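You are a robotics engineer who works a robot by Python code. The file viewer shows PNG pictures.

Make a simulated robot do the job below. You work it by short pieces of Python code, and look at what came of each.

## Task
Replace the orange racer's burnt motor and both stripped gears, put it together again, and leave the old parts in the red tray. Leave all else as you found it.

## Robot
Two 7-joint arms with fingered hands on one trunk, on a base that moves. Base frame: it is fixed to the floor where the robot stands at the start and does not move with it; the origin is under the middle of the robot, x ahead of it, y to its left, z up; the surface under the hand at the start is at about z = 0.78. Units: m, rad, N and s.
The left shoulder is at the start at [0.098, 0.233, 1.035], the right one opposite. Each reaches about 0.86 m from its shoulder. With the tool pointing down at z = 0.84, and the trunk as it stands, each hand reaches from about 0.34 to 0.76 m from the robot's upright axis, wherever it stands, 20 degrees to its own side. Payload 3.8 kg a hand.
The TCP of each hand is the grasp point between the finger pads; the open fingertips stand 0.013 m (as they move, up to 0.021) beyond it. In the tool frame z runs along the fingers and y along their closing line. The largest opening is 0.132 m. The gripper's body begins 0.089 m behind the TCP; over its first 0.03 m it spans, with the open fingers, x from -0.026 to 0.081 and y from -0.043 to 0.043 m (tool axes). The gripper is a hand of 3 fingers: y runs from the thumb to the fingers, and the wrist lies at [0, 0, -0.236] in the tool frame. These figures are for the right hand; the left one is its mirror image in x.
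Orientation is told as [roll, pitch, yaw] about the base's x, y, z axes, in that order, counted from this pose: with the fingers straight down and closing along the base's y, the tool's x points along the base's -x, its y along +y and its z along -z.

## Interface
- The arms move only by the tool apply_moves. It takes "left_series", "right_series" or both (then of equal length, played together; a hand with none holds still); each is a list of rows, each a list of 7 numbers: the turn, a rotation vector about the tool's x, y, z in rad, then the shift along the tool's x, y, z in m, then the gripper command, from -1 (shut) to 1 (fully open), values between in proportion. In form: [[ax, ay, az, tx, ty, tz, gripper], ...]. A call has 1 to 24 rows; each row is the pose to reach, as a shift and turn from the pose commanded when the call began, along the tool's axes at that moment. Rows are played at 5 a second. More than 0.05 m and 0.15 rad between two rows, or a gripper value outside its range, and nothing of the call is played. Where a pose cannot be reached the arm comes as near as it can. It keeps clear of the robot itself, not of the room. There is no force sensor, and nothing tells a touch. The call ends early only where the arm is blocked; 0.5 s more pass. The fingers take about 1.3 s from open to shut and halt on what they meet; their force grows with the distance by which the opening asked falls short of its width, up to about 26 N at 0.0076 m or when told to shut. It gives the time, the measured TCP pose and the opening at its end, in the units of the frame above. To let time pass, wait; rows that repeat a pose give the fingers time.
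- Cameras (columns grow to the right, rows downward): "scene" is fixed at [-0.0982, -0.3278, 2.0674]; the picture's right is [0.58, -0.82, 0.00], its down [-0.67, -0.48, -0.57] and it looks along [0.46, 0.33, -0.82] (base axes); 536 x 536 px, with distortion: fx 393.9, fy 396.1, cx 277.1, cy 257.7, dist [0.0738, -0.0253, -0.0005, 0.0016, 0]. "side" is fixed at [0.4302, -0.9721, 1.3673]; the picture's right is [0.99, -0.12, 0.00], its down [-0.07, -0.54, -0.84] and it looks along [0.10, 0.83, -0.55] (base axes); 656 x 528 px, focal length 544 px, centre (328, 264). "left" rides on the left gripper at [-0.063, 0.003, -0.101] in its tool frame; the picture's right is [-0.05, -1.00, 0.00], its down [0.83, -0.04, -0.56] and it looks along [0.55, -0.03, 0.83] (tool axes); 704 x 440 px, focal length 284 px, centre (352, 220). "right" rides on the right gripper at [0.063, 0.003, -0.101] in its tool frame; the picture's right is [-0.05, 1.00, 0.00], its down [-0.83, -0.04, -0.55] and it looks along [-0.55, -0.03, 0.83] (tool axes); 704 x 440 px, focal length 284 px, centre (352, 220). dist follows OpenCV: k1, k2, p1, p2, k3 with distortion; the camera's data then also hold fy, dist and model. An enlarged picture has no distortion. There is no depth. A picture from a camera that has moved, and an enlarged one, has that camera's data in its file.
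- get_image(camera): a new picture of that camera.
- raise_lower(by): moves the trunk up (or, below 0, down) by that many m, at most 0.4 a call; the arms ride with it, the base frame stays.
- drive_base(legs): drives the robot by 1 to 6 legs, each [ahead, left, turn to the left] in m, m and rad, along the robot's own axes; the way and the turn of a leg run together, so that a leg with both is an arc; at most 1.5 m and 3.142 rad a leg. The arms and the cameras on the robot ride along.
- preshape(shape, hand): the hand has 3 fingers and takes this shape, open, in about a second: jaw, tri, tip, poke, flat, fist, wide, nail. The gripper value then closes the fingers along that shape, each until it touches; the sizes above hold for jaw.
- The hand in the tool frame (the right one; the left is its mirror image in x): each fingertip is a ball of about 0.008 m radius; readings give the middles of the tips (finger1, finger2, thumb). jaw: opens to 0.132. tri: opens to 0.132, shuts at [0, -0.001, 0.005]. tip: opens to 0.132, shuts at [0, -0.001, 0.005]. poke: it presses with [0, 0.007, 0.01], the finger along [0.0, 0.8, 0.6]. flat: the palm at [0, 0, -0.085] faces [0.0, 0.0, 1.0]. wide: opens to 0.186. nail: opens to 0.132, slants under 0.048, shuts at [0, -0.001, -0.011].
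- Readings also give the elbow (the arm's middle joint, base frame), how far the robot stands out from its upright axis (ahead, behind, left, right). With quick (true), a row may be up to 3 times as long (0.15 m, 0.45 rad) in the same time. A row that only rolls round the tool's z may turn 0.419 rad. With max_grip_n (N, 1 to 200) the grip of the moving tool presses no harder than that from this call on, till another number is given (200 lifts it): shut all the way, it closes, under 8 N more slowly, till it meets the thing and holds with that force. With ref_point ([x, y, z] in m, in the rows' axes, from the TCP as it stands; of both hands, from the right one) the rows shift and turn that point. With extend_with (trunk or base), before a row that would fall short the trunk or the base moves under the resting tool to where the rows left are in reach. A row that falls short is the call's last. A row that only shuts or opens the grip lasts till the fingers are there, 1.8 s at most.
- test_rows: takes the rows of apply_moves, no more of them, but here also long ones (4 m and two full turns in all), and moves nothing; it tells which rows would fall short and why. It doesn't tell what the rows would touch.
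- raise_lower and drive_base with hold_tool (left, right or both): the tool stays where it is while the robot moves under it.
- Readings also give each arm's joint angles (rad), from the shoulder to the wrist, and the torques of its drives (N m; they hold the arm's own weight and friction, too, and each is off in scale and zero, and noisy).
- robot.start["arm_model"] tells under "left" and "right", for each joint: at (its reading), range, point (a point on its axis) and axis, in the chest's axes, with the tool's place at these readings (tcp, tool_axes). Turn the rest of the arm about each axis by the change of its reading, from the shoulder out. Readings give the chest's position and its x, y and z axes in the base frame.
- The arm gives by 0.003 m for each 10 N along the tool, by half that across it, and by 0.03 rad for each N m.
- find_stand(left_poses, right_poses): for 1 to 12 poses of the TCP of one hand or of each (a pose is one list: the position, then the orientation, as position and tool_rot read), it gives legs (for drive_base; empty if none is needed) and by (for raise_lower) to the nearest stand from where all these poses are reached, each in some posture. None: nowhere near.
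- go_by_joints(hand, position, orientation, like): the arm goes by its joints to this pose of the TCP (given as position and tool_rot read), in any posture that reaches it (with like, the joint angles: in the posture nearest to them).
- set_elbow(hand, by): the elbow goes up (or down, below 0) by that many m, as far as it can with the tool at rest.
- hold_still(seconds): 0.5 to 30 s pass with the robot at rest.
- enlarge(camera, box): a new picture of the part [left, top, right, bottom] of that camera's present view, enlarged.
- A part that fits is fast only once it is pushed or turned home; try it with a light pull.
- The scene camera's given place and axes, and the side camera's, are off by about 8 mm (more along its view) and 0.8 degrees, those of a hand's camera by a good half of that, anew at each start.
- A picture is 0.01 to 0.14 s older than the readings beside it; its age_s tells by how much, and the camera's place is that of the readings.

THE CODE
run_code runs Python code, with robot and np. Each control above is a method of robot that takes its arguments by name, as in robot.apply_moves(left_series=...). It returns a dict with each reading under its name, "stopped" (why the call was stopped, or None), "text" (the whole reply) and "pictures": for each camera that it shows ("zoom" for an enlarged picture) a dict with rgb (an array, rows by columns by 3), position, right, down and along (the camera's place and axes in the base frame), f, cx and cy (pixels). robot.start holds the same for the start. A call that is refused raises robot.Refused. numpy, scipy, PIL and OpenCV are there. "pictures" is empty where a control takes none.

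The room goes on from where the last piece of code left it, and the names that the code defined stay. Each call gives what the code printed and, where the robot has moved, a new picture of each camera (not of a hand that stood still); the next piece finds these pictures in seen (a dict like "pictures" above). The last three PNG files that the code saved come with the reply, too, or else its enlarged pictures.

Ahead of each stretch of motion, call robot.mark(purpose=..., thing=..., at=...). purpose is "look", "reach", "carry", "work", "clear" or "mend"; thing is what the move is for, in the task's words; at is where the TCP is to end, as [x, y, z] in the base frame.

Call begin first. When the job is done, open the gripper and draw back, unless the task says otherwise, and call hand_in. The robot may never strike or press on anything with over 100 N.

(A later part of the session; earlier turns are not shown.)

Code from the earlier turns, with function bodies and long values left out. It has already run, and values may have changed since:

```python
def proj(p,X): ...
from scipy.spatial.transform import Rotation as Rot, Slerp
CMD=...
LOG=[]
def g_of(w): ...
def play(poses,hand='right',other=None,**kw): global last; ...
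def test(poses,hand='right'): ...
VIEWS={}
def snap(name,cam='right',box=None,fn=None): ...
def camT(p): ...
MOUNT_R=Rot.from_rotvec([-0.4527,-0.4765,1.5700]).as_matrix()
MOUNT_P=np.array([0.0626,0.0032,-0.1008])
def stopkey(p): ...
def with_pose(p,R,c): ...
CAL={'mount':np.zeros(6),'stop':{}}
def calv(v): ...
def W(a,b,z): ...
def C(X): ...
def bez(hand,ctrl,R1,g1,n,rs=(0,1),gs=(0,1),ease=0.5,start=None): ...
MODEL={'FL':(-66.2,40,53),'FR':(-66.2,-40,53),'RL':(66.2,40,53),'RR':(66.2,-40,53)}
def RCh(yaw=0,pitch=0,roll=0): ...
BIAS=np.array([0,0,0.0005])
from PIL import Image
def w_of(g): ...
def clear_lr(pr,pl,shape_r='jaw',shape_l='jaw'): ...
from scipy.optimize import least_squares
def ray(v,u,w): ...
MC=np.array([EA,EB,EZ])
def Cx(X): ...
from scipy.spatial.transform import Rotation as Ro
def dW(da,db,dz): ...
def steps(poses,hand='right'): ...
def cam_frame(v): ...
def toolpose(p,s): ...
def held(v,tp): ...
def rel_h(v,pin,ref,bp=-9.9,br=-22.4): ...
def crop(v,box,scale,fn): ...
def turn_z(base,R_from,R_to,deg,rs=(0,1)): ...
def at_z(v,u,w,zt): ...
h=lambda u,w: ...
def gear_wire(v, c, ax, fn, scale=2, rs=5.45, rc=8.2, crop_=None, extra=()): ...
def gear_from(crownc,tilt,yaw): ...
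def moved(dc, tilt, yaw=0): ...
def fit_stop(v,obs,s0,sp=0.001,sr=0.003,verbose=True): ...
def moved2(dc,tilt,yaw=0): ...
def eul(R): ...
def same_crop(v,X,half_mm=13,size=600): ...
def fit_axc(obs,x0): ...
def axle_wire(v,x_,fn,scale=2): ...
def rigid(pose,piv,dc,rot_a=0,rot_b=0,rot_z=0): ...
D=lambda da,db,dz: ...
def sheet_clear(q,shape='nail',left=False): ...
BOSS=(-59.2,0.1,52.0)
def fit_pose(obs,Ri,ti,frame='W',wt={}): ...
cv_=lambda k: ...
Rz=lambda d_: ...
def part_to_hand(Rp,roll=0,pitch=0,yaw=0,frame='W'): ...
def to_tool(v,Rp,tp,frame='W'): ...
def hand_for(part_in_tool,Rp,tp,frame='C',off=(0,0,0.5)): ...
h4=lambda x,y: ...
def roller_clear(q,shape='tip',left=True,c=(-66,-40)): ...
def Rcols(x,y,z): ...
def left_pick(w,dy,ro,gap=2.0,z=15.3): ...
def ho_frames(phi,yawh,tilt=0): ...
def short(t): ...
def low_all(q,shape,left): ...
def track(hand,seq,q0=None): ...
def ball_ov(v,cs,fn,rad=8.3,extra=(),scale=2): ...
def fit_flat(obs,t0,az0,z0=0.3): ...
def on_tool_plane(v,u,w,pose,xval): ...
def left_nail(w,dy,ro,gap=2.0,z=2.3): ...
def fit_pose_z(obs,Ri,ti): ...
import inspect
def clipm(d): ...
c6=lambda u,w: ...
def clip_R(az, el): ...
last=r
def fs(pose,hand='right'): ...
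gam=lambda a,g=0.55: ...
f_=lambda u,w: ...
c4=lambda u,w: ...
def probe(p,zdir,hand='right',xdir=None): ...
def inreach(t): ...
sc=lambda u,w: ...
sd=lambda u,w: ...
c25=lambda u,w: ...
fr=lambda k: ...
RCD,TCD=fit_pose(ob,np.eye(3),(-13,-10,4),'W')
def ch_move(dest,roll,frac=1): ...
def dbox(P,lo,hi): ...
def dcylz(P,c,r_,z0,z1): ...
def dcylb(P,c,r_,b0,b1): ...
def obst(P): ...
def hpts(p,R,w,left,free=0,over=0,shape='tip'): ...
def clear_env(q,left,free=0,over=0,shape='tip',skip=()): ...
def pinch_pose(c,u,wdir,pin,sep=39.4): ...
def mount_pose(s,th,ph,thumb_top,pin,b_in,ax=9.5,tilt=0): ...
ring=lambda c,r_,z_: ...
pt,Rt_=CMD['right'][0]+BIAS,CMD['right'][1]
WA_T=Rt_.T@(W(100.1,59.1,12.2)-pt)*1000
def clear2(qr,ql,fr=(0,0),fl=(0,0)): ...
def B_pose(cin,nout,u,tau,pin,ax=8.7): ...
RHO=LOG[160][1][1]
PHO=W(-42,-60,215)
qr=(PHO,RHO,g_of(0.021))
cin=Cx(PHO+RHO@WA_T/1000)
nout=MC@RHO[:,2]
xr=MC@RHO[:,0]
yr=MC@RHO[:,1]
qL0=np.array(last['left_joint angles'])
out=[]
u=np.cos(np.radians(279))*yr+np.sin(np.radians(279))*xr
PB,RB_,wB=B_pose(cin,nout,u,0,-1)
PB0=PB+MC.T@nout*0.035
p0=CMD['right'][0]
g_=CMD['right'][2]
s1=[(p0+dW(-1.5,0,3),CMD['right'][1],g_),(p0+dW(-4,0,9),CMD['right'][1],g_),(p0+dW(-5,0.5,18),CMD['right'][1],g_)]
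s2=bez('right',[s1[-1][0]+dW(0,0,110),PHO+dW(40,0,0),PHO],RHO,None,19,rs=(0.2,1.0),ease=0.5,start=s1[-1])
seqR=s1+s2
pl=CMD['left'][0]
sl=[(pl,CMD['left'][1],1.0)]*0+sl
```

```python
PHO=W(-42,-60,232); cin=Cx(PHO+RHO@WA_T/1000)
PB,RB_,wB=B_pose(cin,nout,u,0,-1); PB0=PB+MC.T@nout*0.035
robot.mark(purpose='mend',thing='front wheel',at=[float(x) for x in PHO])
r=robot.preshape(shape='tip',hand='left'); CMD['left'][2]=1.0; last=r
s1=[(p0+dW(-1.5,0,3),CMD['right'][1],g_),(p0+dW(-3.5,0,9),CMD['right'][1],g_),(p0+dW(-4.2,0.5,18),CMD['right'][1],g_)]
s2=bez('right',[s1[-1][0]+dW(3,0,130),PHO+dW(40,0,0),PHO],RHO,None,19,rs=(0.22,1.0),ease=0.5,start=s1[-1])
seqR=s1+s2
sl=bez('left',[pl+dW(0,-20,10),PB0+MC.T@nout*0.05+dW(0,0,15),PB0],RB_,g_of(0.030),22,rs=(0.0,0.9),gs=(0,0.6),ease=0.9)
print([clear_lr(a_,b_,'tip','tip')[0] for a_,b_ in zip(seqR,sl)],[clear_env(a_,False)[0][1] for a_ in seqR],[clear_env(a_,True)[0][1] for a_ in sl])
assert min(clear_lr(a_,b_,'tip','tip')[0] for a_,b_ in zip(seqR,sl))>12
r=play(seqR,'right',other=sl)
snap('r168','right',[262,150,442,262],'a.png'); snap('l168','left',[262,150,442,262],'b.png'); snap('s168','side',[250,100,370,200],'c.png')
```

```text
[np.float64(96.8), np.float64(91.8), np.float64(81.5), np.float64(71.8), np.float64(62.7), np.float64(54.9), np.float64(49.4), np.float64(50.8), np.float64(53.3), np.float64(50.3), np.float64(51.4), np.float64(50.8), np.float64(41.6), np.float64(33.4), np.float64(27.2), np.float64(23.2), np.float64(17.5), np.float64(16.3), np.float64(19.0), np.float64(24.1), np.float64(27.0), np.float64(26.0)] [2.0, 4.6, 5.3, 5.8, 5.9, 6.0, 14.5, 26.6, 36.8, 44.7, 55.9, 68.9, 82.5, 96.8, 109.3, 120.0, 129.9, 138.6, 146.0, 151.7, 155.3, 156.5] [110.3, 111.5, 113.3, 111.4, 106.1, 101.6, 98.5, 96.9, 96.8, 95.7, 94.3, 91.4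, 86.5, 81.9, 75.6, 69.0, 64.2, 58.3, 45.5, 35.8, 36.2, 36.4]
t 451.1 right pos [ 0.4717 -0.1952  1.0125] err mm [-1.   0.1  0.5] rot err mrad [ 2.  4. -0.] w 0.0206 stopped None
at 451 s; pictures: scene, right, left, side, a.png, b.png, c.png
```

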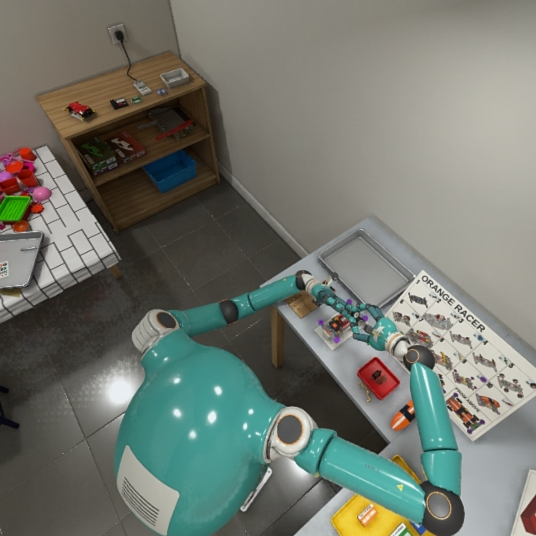

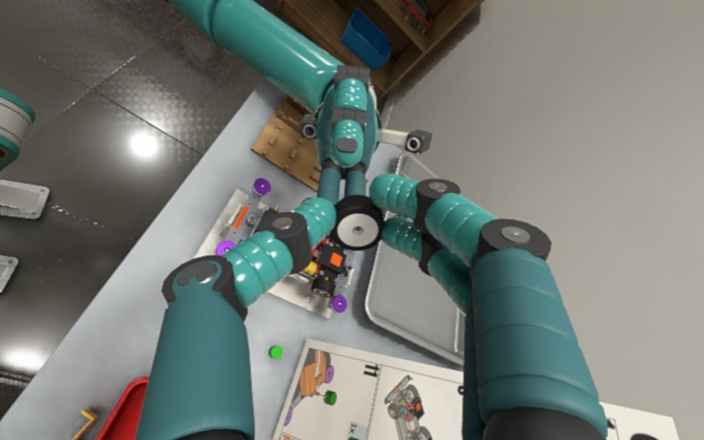

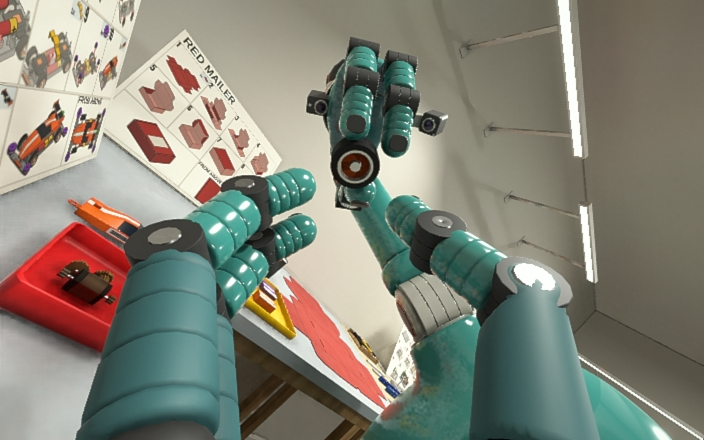

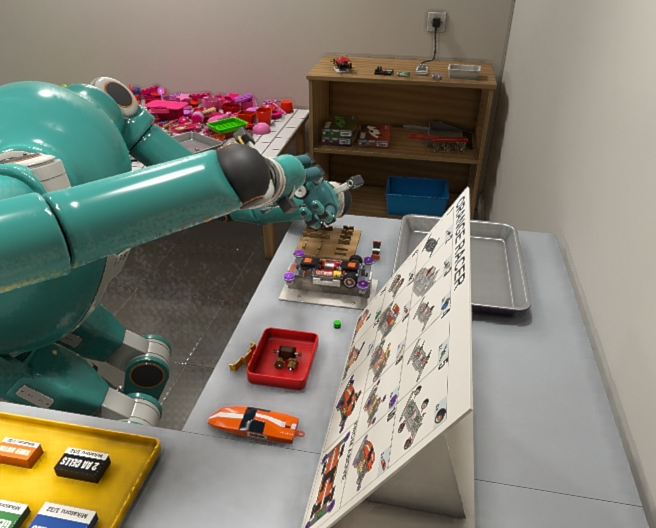

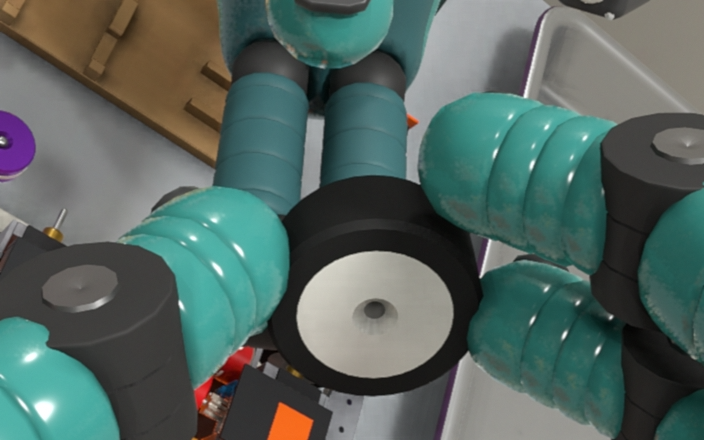

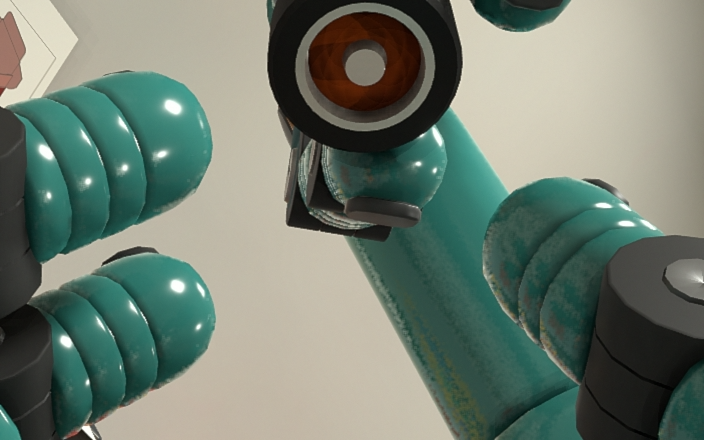

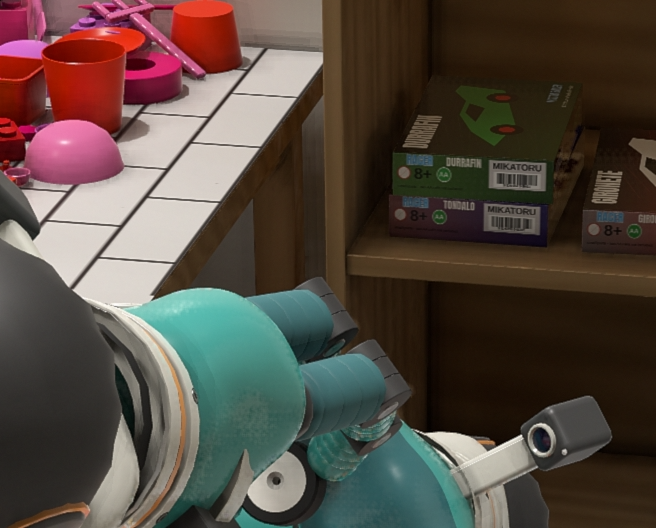

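```python
print(last['right_fingertips'],last['left_fingertips'])
print({k:v for k,v in CAL.items() if k!='stop'}); print([k for k in CAL['stop'] if k[0]=='left'])
snap('l168b','left',[282,100,432,260]); Image.fromarray(VIEWS['l168b']['rgb']).resize((VIEWS['l168b']['rgb'].shape[1]*2,VIEWS['l168b']['rgb'].shape[0]*2),Image.LANCZOS).save('a.png')
Image.fromarray(VIEWS['r168']['rgb']).resize((1408,880),Image.LANCZOS).save('b.png')
```

```text
[[0.0119, 0.0136, 0.0046], [-0.0122, 0.0191, 0.0053], [-0.0001, -0.0176, 0.003]] [[-0.012, 0.0235, 0.0053], [0.0116, 0.0231, 0.0048], [0.0005, -0.0238, 0.004]]
{'mount': array([ 0.0072, -0.0019, -0.0013,  0.007 , -0.0002, -0.0038])}
[('left', np.float64(0.6009), np.float64(0.0663), np.float64(1.1129)), ('left', np.float64(0.601), np.float64(0.0665), np.float64(1.1128)), ('left', np.float64(0.6381), np.float64(0.2651), np.float64(1.0795)), ('left', np.float64(0.6366), np.float64(0.265), np.float64(1.0798)), ('left', np.float64(0.6367), np.float64(0.265), np.float64(1.0797)), ('left', np.float64(0.3788), np.float64(-0.1153), np.float64(0.8703))]
at 451 s; pictures: a.png, b.png
```

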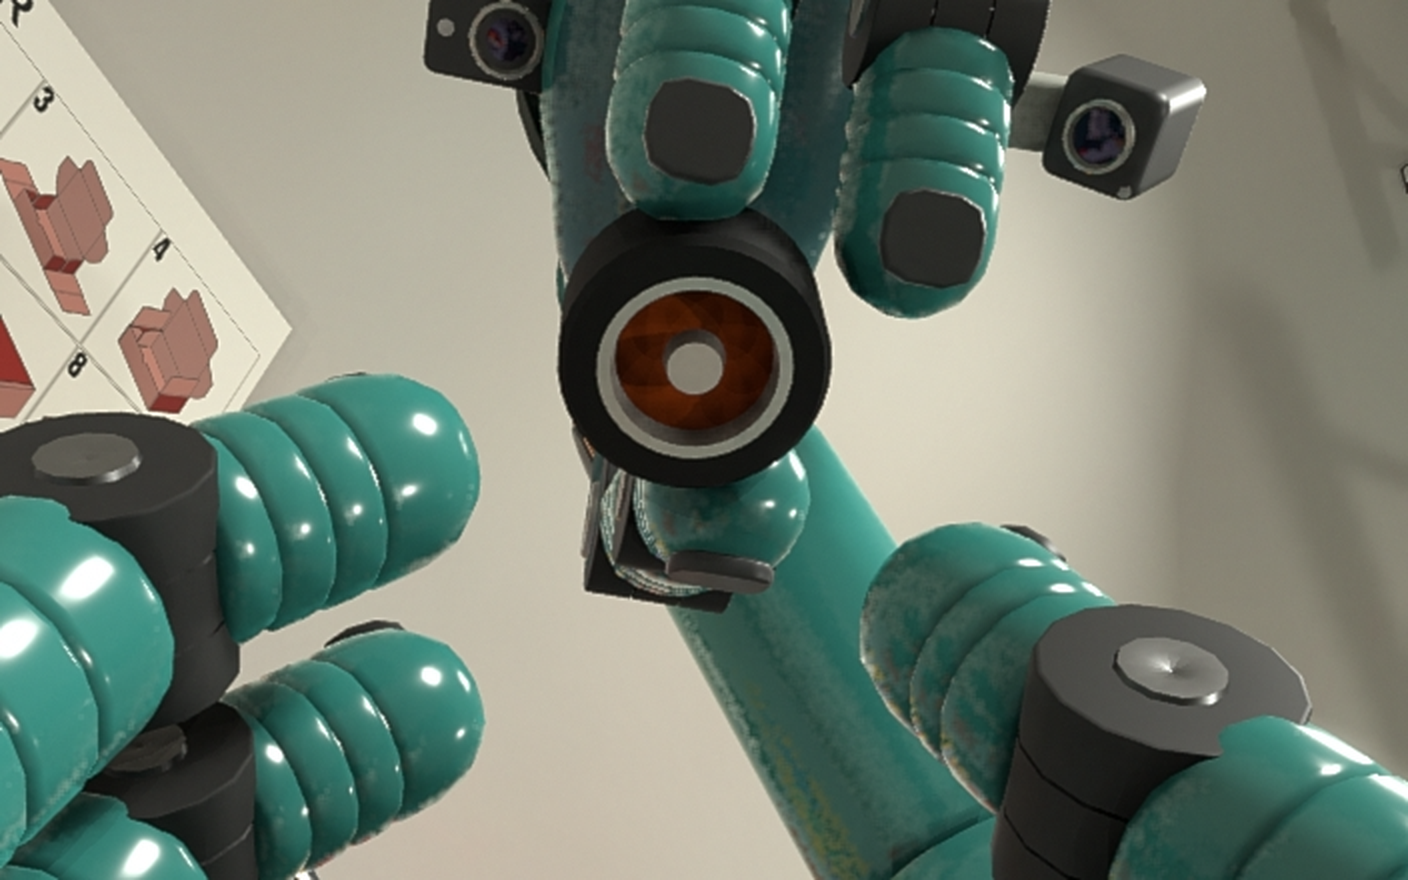

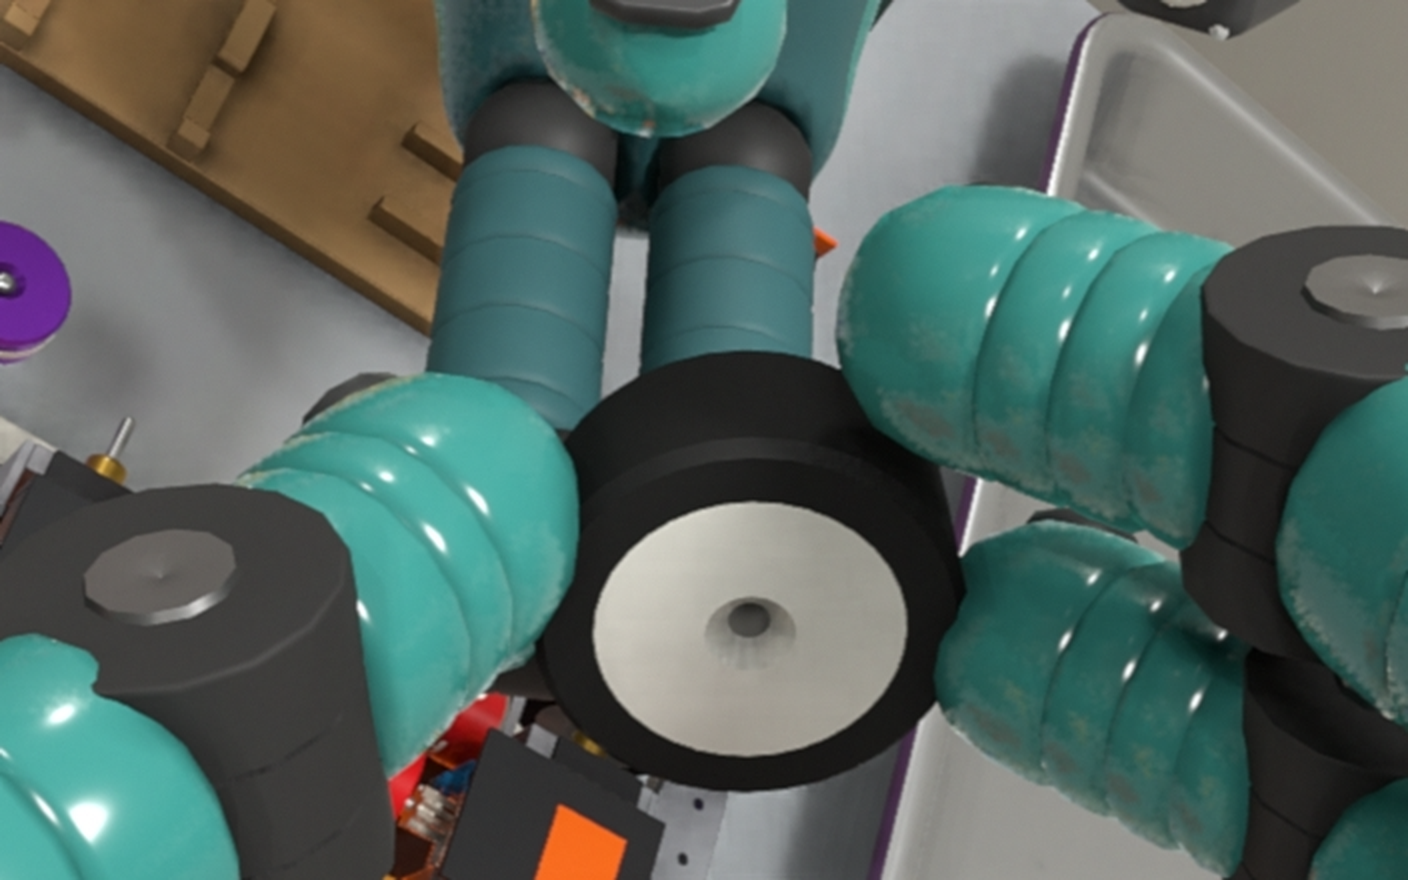

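```python
import cv2
def blob_edge(v,seed,thr=None,fill=True):
    g=VIEWS[v]['rgb'].astype(np.float32).min(2); up=cv2.resize(g,None,fx=3,fy=3,interpolation=cv2.INTER_CUBIC)
    s=(int(seed[0]*3+1),int(seed[1]*3+1)); t=thr or (up[s[1],s[0]]+25)/2
    n_,lab=cv2.connectedComponents((up>t).astype(np.uint8)); m=(lab==lab[s[1],s[0]]).astype(np.uint8)
    c=max(cv2.findContours(m,cv2.RETR_EXTERNAL,cv2.CHAIN_APPROX_NONE)[0],key=len)[:,0,:].astype(float)
    return (c[::max(1,len(c)//80)]-1)/3
def fit_disc(items,c0,n0,wn=0.0,verbose=True):
    """items: (view, points, radius, axial offset along n) or (view,[pt],0,off) for a centre; returns table-frame centre and axis"""
    n0=np.array(n0,float)/np.linalg.norm(n0); e1=np.cross(n0,[0.3,0.5,0.8]); e1/=np.linalg.norm(e1); e2=np.cross(n0,e1)
    def un(x): n=n0+x[3]*e1+x[4]*e2; return x[:3],n/np.linalg.norm(n)
    tt=np.linspace(0,2*np.pi,361)
    def f(x):
        c,n=un(x); a1=np.cross(n,e2); a1/=np.linalg.norm(a1); a2=np.cross(n,a1); out=[]
        for v,pts,r_,off in items:
            cam=calv(v); pts=np.array(pts,float)
            if r_==0: out+=list(proj(cam,W(*(c+off*n)))-pts[0]); continue
            P=c+off*n+r_*(np.outer(np.cos(tt),a1)+np.outer(np.sin(tt),a2)); Q=proj(cam,W(0,0,0)+P@MC/1000)
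            j=np.linalg.norm(pts[:,None]-Q[None,:-1],axis=2).argmin(1); tv=Q[j+1]-Q[j]; tv/=np.linalg.norm(tv,axis=1)[:,None]; d=pts-Q[j]
            out+=list((d[:,0]*tv[:,1]-d[:,1]*tv[:,0])*min(1,np.sqrt(12/len(pts))))
        return np.r_[out,wn*x[3:]]
    s=least_squares(f,np.r_[c0,0,0].astype(float),x_scale=[1,1,1,.03,.03],loss='soft_l1'); c,n=un(s.x)
    if verbose: print('centre',np.round(c,2),'axis',np.round(n,3),'rms',round(float(np.sqrt(np.mean(s.fun**2))),2))
    return c,n
e=blob_edge('r168',(330,300)); 
c_,n_=fit_disc([('r168',e,9.2,0)],cin,nout)
c_,n_=fit_disc([('r168',e,9.2,0),('s168',[(277,481)],0,0.8)],cin,nout)
pt,Rt_=toolpose(VIEWS['r168'],np.zeros(6)); print(Rt_.T@(W(*c_)-pt)*1000,Rt_.T@MC.T@n_)
e2=blob_edge('r165',(320,250)); fit_disc([('r165',e2,9.2,0)],(100,59,12),(0,0,-1))
WIN,WN=c_,n_
```

```text
centre [-36.15 -61.27 227.19] axis [ 0.032  0.884 -0.466] rms 0.07
centre [-36.19 -61.32 227.29] axis [ 0.031  0.885 -0.465] rms 0.46
[-7.4052  1.0922  1.2599] [ 0.0042 -0.0267  0.9996]
centre [99.08 58.29 12.39] axis [-0.006  0.002 -1.   ] rms 0.05
at 451 s; pictures: none, as the robot has not moved
```

```python
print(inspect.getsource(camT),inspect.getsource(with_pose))
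for k in VIEWS:
    p_=VIEWS[k]
    if p_['cam']=='left' and stopkey(p_) in CAL['stop']:
        s_=CAL['stop'][stopkey(p_)]; Rc_,c0_=camT(p_); print(k,np.round(Rc_.T@s_[:3]*1000,1),np.round(Rc_.T@s_[3:]*1000,1))
cd=lambda X:W(*(TCD+RCD@np.array(X,float)))
rc=calv('r168')
LOBS=[('l158',cd(MODEL['FL']),*h(586,753)),('l158',cd(MODEL['FR']),*h(886,684)),('l158',cd(BOSS),*h(744,682)),('l158',cd((-42.1,33,49.5)),*h(603,607)),('l158',cd((-42.1,-33,49.5)),*h(862,570)),
 ('l158',cd((-34,6.1,62.8)),*h(765,558)),('l158',cd((-34,-6.1,62.8)),*h(815,552)),('l158',cd((-46.4,-6.1,62.8)),*h(812,621)),('l158',cd((-46.4,6.1,62.8)),*h(767,628)),('l158',cd((34,6.1,62.8)),*h(788,96)),('l158',cd((34,-6.1,62.8)),*h(844,102)),
 ('l168b',W(*(WIN+12.2*WN)),*h(695,368)),('l168b',np.array(rc['position']),*h(1098,135))]
def lcam(v,m):
    p_=VIEWS[v]; Rc_,c0_=camT(p_); return with_pose(p_,Rc_@Ro.from_rotvec(m[:3]).as_matrix(),c0_+Rc_@m[3:])
def fL(m):
    res=[(proj(lcam(v,m),X)-[a,b])/2 for v,X,a,b in LOBS]
    edge=[(Cx(np.array(lcam('l156b',m)['position']))+(lambda d:d*(-Cx(np.array(lcam('l156b',m)['position']))[2]/d[2]))(MC@ray(lcam('l156b',m),*h(u,w))[1]))[1]+357 for u,w in ((838,200),(748,590))]
    return np.r_[np.concatenate(res),np.array(edge)/3,m[:3]/0.01,m[3:]/0.005]
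sol=least_squares(fL,np.zeros(6),x_scale=0.001); print(np.round(sol.x*1000,1),np.round(sol.fun,1)); LM_=sol.x
```

```text
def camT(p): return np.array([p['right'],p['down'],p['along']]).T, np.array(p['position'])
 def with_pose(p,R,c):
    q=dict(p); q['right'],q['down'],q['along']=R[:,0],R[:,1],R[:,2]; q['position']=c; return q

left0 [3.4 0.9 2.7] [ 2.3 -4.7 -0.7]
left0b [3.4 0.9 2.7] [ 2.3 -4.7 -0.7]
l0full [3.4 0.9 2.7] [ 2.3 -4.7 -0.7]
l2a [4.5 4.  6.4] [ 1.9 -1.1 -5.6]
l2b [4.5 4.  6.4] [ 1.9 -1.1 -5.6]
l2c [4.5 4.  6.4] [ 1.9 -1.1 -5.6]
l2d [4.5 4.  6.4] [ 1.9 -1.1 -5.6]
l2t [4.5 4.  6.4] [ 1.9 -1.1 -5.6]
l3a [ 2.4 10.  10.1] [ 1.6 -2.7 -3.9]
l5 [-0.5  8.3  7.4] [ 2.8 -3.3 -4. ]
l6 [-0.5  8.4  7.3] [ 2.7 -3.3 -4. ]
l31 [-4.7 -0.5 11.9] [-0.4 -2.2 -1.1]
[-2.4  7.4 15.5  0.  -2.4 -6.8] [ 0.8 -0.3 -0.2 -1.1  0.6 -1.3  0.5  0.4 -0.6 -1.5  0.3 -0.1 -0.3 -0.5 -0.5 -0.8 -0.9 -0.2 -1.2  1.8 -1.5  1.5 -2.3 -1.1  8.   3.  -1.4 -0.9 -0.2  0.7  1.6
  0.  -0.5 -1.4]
at 451 s; pictures: none, as the robot has not moved
```

```python
LOBS=LOBS[:-1]
sol=least_squares(fL,np.zeros(6),x_scale=0.001); print(np.round(sol.x*1000,1),np.round(sol.fun,1)); CAL['lmount']=sol.x
_old_left={k for k in CAL['stop'] if k[0]=='left'}
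def posed(p,m,s):
    if p['cam']=='right':
        pt,Rt=toolpose(p,s)
        return with_pose(p,Rt@Rot.from_rotvec(m[:3]).as_matrix()@MOUNT_R,pt+Rt@(MOUNT_P+m[3:]))
    Rc,c=camT(p)
    if p['cam']=='left' and stopkey(p) not in _old_left:
        lm=CAL['lmount']; c=c+Rc@lm[3:]; Rc=Rc@Rot.from_rotvec(lm[:3]).as_matrix()
    return with_pose(p,Rot.from_rotvec(s[:3]).as_matrix()@Rc,c+s[3:])
def tips_base(r,hand):
    p=np.array(r[hand+'_position']); R=Ro.from_euler('xyz',r[hand+'_tool_rot']).as_matrix()@np.diag([-1,1,-1]); return [p+R@np.array(t) for t in r[hand+'_fingertips']]
ball_ov('l168b',tips_base(last,'left')+tips_base(last,'right'),'a.png',extra=[W(*(WIN+12.2*WN))])
snap('r168c','right',[272,100,452,280]); ball_ov('r168c',tips_base(last,'left')+tips_base(last,'right'),'b.png')
print(np.round(C(np.array(last['left_position']))-C(CMD['left'][0]),1))
```

```text
[ 4.3 11.5 10.9 -0.8 -2.8 -1.2] [ 0.2  0.6  0.4  0.2  0.7 -0.4  0.2  0.6  0.1 -0.7  0.7  0.2  0.3 -0.1  0.  -0.  -0.5  0.4  0.1 -0.2  0.  -0.2 -0.9 -0.3 -0.4 -0.3  0.4  1.1  1.1 -0.2 -0.6
 -0.2]
[-0.6  0.2 -1. ]
at 451 s; pictures: a.png, b.png
```

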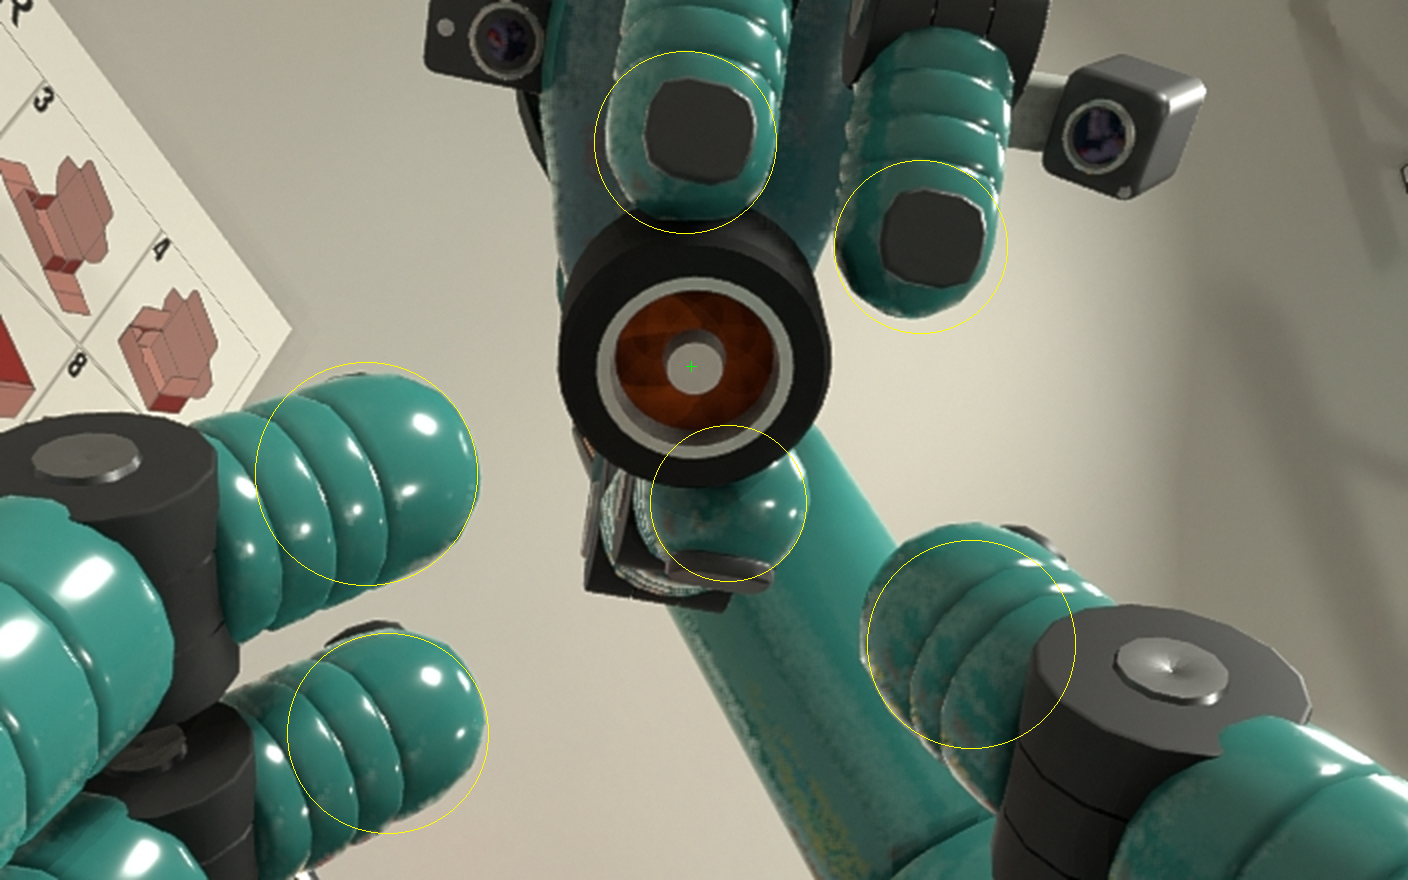

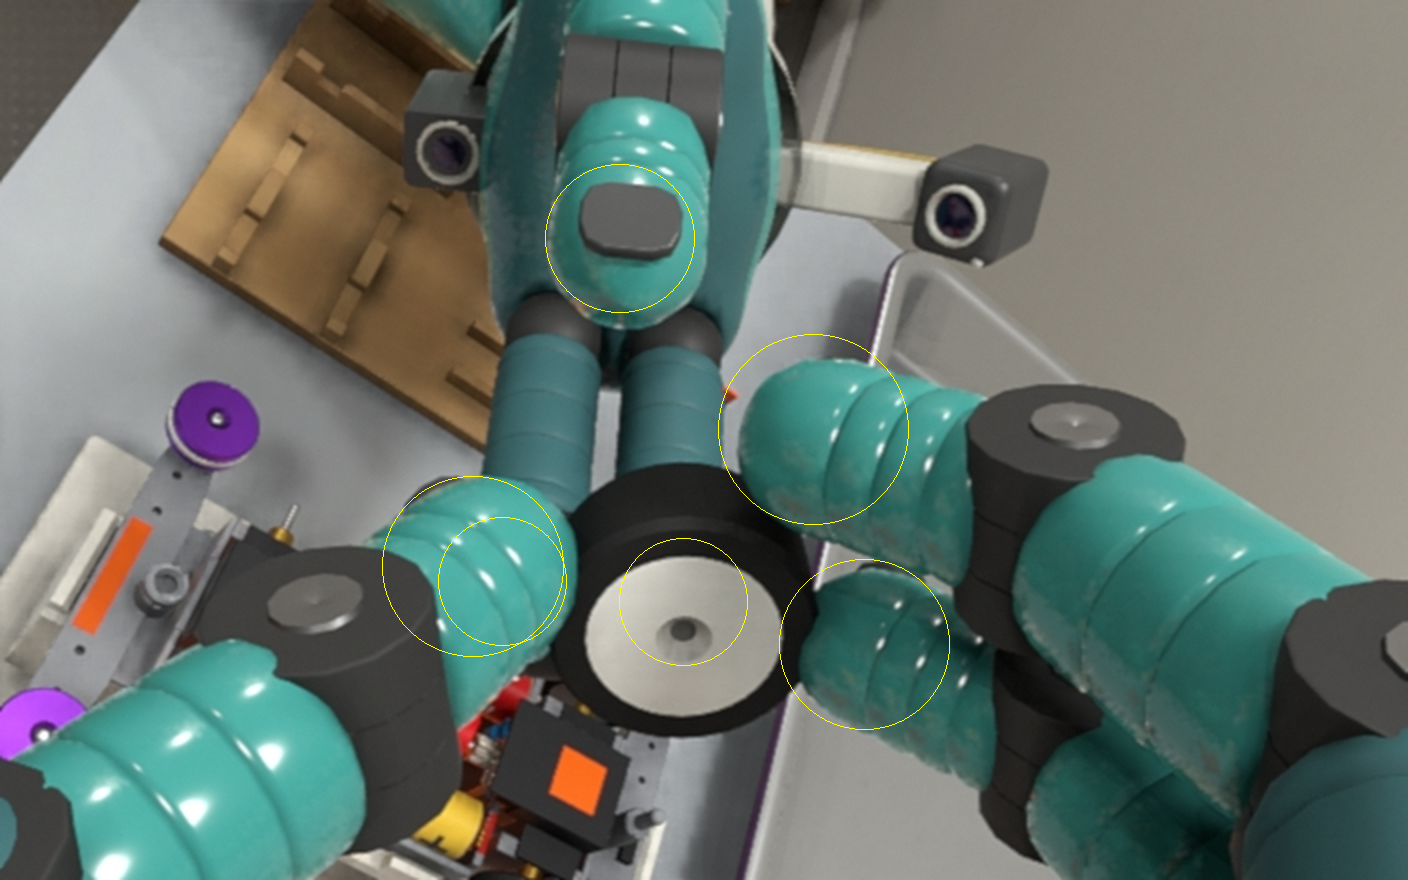

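```python
TR=[Cx(t) for t in tips_base(last,'right')]
errR=Cx(np.array(last['right_position']))-Cx(CMD['right'][0]); print(errR)
cin=WIN+0.7*errR; nout=WN
e1=yr-nout*(yr@nout); e1/=np.linalg.norm(e1); e2=np.cross(e1,nout)
for t in TR: d=t-cin; print('A',round(np.degrees(np.arctan2(d@e2,d@e1))),round(np.hypot(d@e1,d@e2),1),round(d@nout,1))
for ang in range(270,300,3):
    u=np.cos(np.radians(ang))*e1+np.sin(np.radians(ang))*e2
    p_,R_,w_=B_pose(cin,nout,u,0,-1,9.2); o=[]
    for w2,ov_ in ((28,0),(21,5.5)):
        TL=[Cx(p_+R_@np.array(t)/1000) for t in ((-12.2,8+w2/2,5),(12.2,8+w2/2-ov_,5),(0,-9-w2/2,4))]
        o.append([round(min(np.linalg.norm(a_-b_) for a_ in TR),1) for b_ in TL])
    print(ang,o)
```

```text
[-0.9545 -0.1936  0.5   ]
A 57 23.2 2.9
A -14 18.5 3.5
A 158 20.3 2.1
270 [[np.float64(27.2), np.float64(25.0), np.float64(13.8)], [np.float64(24.2), np.float64(16.5), np.float64(14.2)]]
273 [[np.float64(26.3), np.float64(26.0), np.float64(14.8)], [np.float64(23.4), np.float64(17.5), np.float64(15.1)]]
276 [[np.float64(25.5), np.float64(27.0), np.float64(15.9)], [np.float64(22.6), np.float64(18.4), np.float64(16.1)]]
279 [[np.float64(24.6), np.float64(28.0), np.float64(16.9)], [np.float64(21.8), np.float64(19.4), np.float64(17.0)]]
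282 [[np.float64(23.8), np.float64(29.0), np.float64(18.0)], [np.float64(21.0), np.float64(20.3), np.float64(17.9)]]
285 [[np.float64(22.9), np.float64(29.9), np.float64(19.0)], [np.float64(20.1), np.float64(21.3), np.float64(18.9)]]
288 [[np.float64(22.0), np.float64(30.9), np.float64(20.1)], [np.float64(19.3), np.float64(22.2), np.float64(18.6)]]
291 [[np.float64(21.1), np.float64(31.9), np.float64(20.0)], [np.float64(18.4), np.float64(23.1), np.float64(17.7)]]
294 [[np.float64(20.2), np.float64(32.8), np.float64(19.0)], [np.float64(17.6), np.float64(24.0), np.float64(16.8)]]
297 [[np.float64(19.3), np.float64(33.7), np.float64(18.1)], [np.float64(16.7), np.float64(24.9), np.float64(16.0)]]
at 451 s; pictures: none, as the robot has not moved
```

```python
u=np.cos(np.radians(286))*e1+np.sin(np.radians(286))*e2
PB,RB_,wB=B_pose(cin,nout,u,0,-1,9.0); PB=PB+dW(0.3,0,0.5)
seq=bez('left',[PB+MC.T@nout*0.02,PB],RB_,g_of(0.029),7,rs=(0,0.5))
robot.mark(purpose='mend',thing='front wheel',at=[float(x) for x in PB])
r=play(seq,'left')
snap('l169','left',[272,160,432,280]); ball_ov('l169',tips_base(last,'left'),'a.png',extra=[W(*(WIN+12.2*WN))])
snap('r169','right',[272,150,432,270]); ball_ov('r169',tips_base(last,'left'),'b.png')
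for t in tips_base(last,'left'): d=Cx(t)-cin; print('B',round(np.degrees(np.arctan2(d@e2,d@e1))),round(np.hypot(d@e1,d@e2),1),round(d@nout,1))
```

```text
t 452.8 left pos [ 0.4778 -0.1878  0.9993] err mm [ 1.1 -0.3  1.3] rot err mrad [-2.  6.  1.] w 0.0298 stopped None
B -73 25.0 7.5
B -126 28.0 7.9
B 98 24.0 8.8
at 453 s; pictures: scene, left, side, a.png, b.png
```

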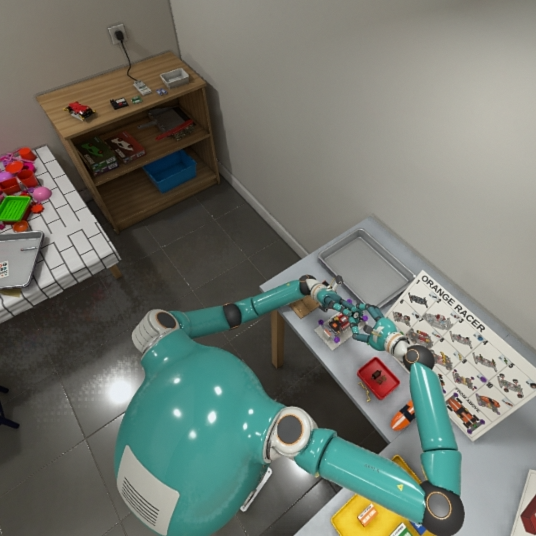

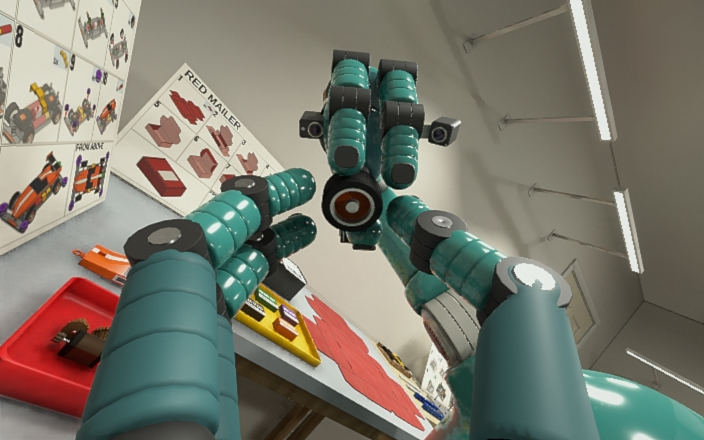

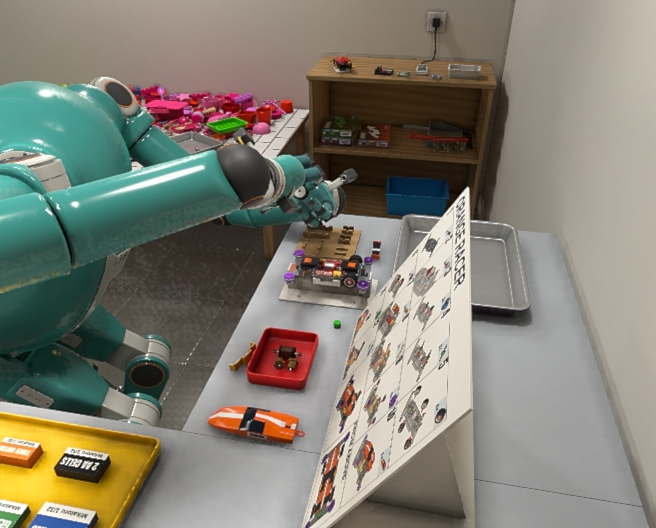

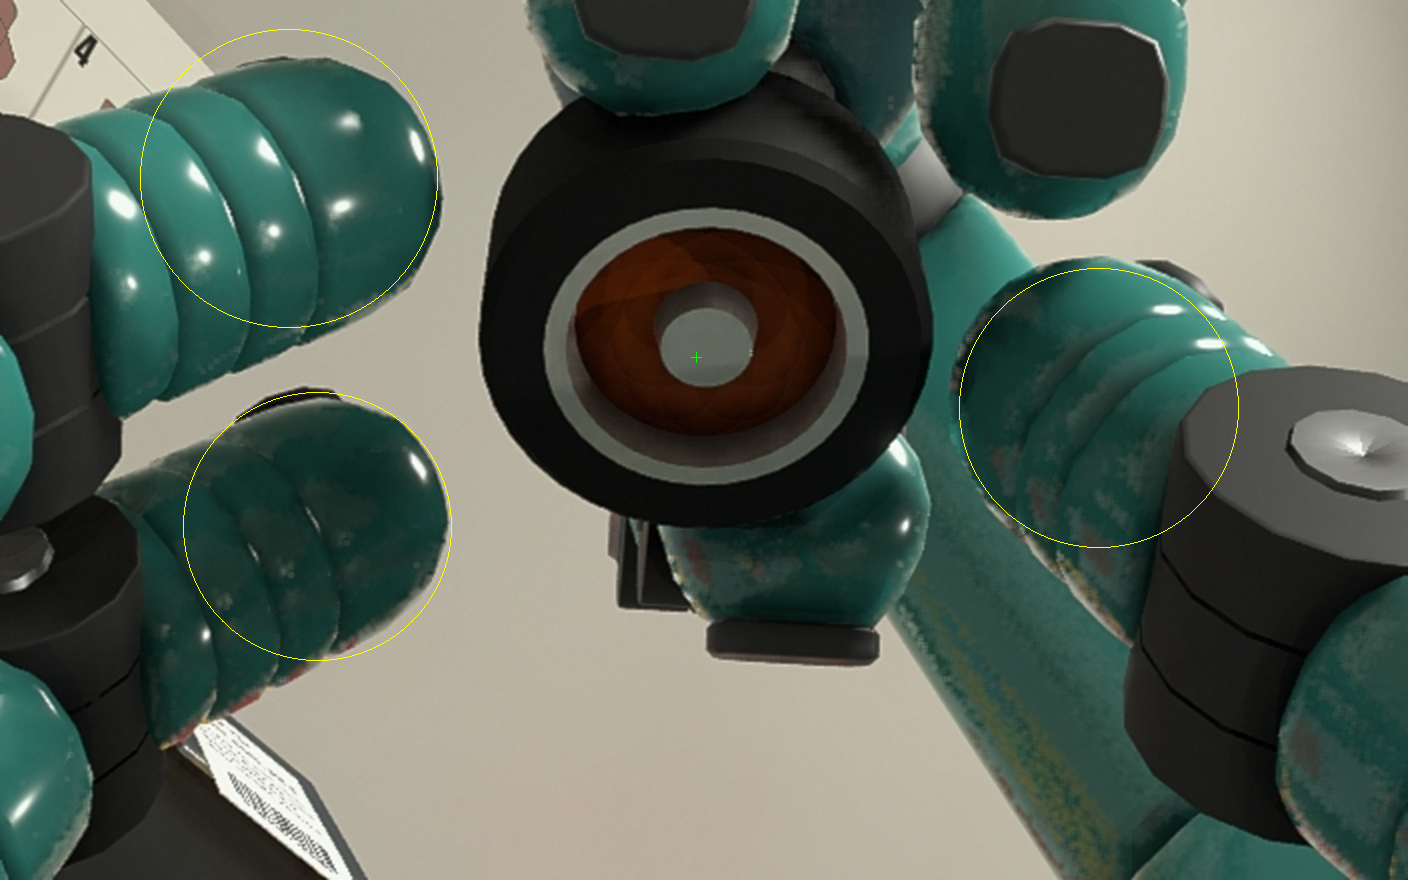

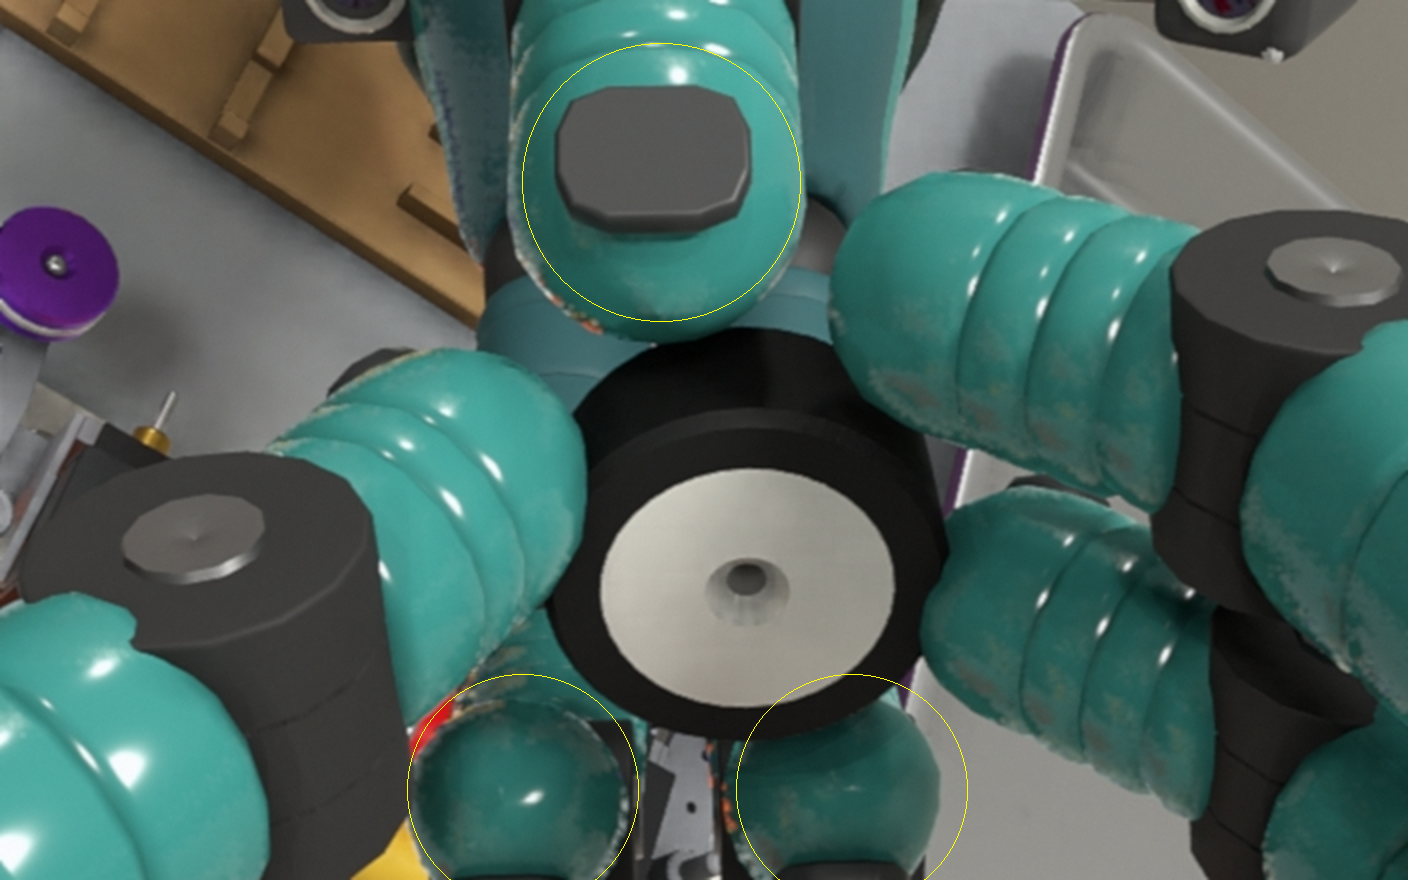

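```python
p0,Rk,g_=CMD['left']; p1=p0+MC.T@nout*0.0008
r=play([(p1,Rk,g_of(0.025)),(p1,Rk,g_of(0.016))],'left',max_grip_n=9); print(r['left_fingertips'],r['right_fingertips'])
snap('l170','left',[272,160,432,280],'a.png'); snap('r170','right',[272,150,432,270],'b.png')
```

```text
t 454.1 left pos [ 0.4768 -0.1863  0.998 ] err mm [-0.1  0.6  0.4] rot err mrad [-1.  3. -1.] w 0.023 stopped None
[[-0.012, 0.0194, 0.0053], [0.0113, 0.0135, 0.0034], [0.0002, -0.0183, 0.0034]] [[0.0119, 0.0136, 0.0046], [-0.0122, 0.0191, 0.0053], [-0.0001, -0.0176, 0.003]]
at 454 s; pictures: scene, left, side, a.png, b.png
```

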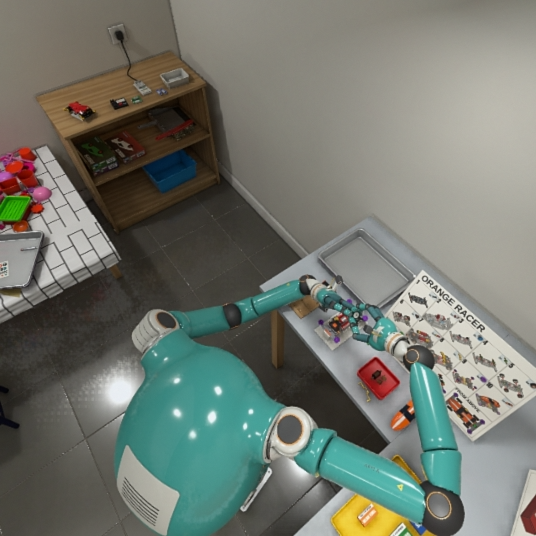

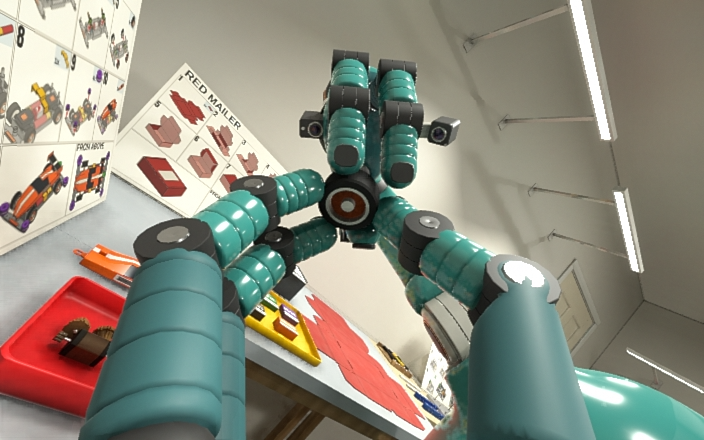

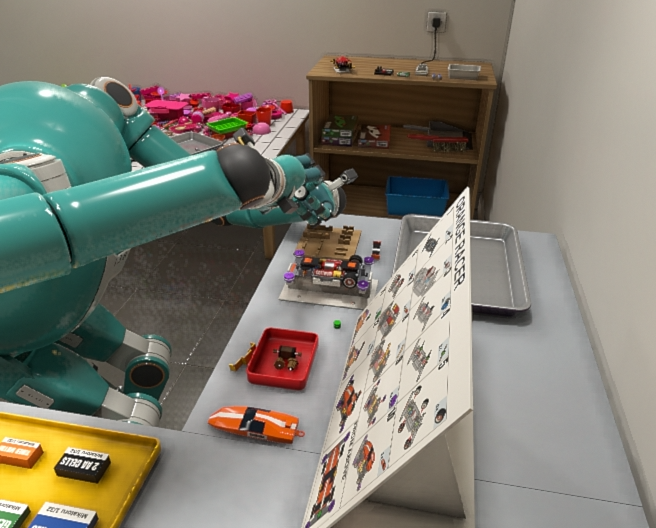

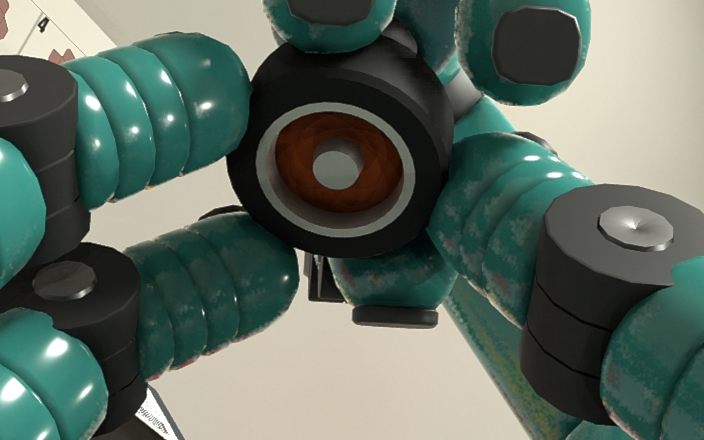

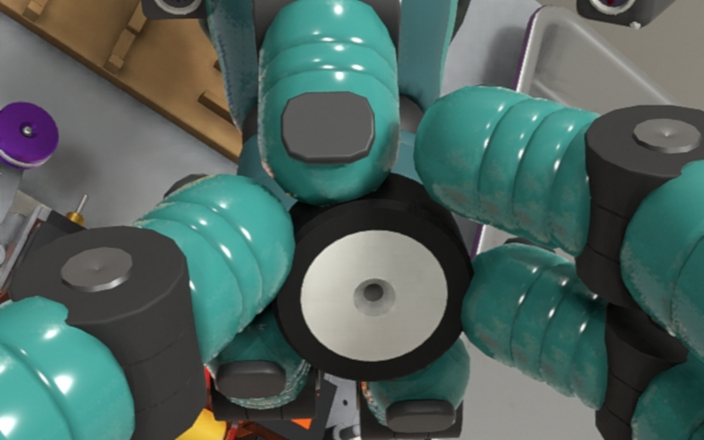

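```python
p0,Rk,g_=CMD['right']; zb=-Rk[:,2]
robot.mark(purpose='mend',thing='front wheel',at=[float(x) for x in p0+zb*0.022])
r=play([(p0,Rk,g_of(0.031)),(p0+zb*0.005,Rk,g_of(0.032)),(p0+zb*0.013,Rk,g_of(0.036)),(p0+zb*0.022,Rk,g_of(0.042))]); print(r['left_fingertips'])
snap('l171','left',[272,160,432,280],'a.png'); snap('r171','right',[282,130,422,240],'b.png'); snap('s171','side',[280,170,340,220],'c.png')
```

```text
t 456.0 right pos [ 0.4657 -0.2133  1.0219] err mm [ 0.1  0.3 -0. ] rot err mrad [-2.  4.  4.] w 0.0419 stopped None
[[-0.012, 0.0194, 0.0053], [0.0113, 0.0135, 0.0034], [0.0003, -0.0172, 0.0026]]
at 456 s; pictures: scene, right, side, a.png, b.png, c.png
```

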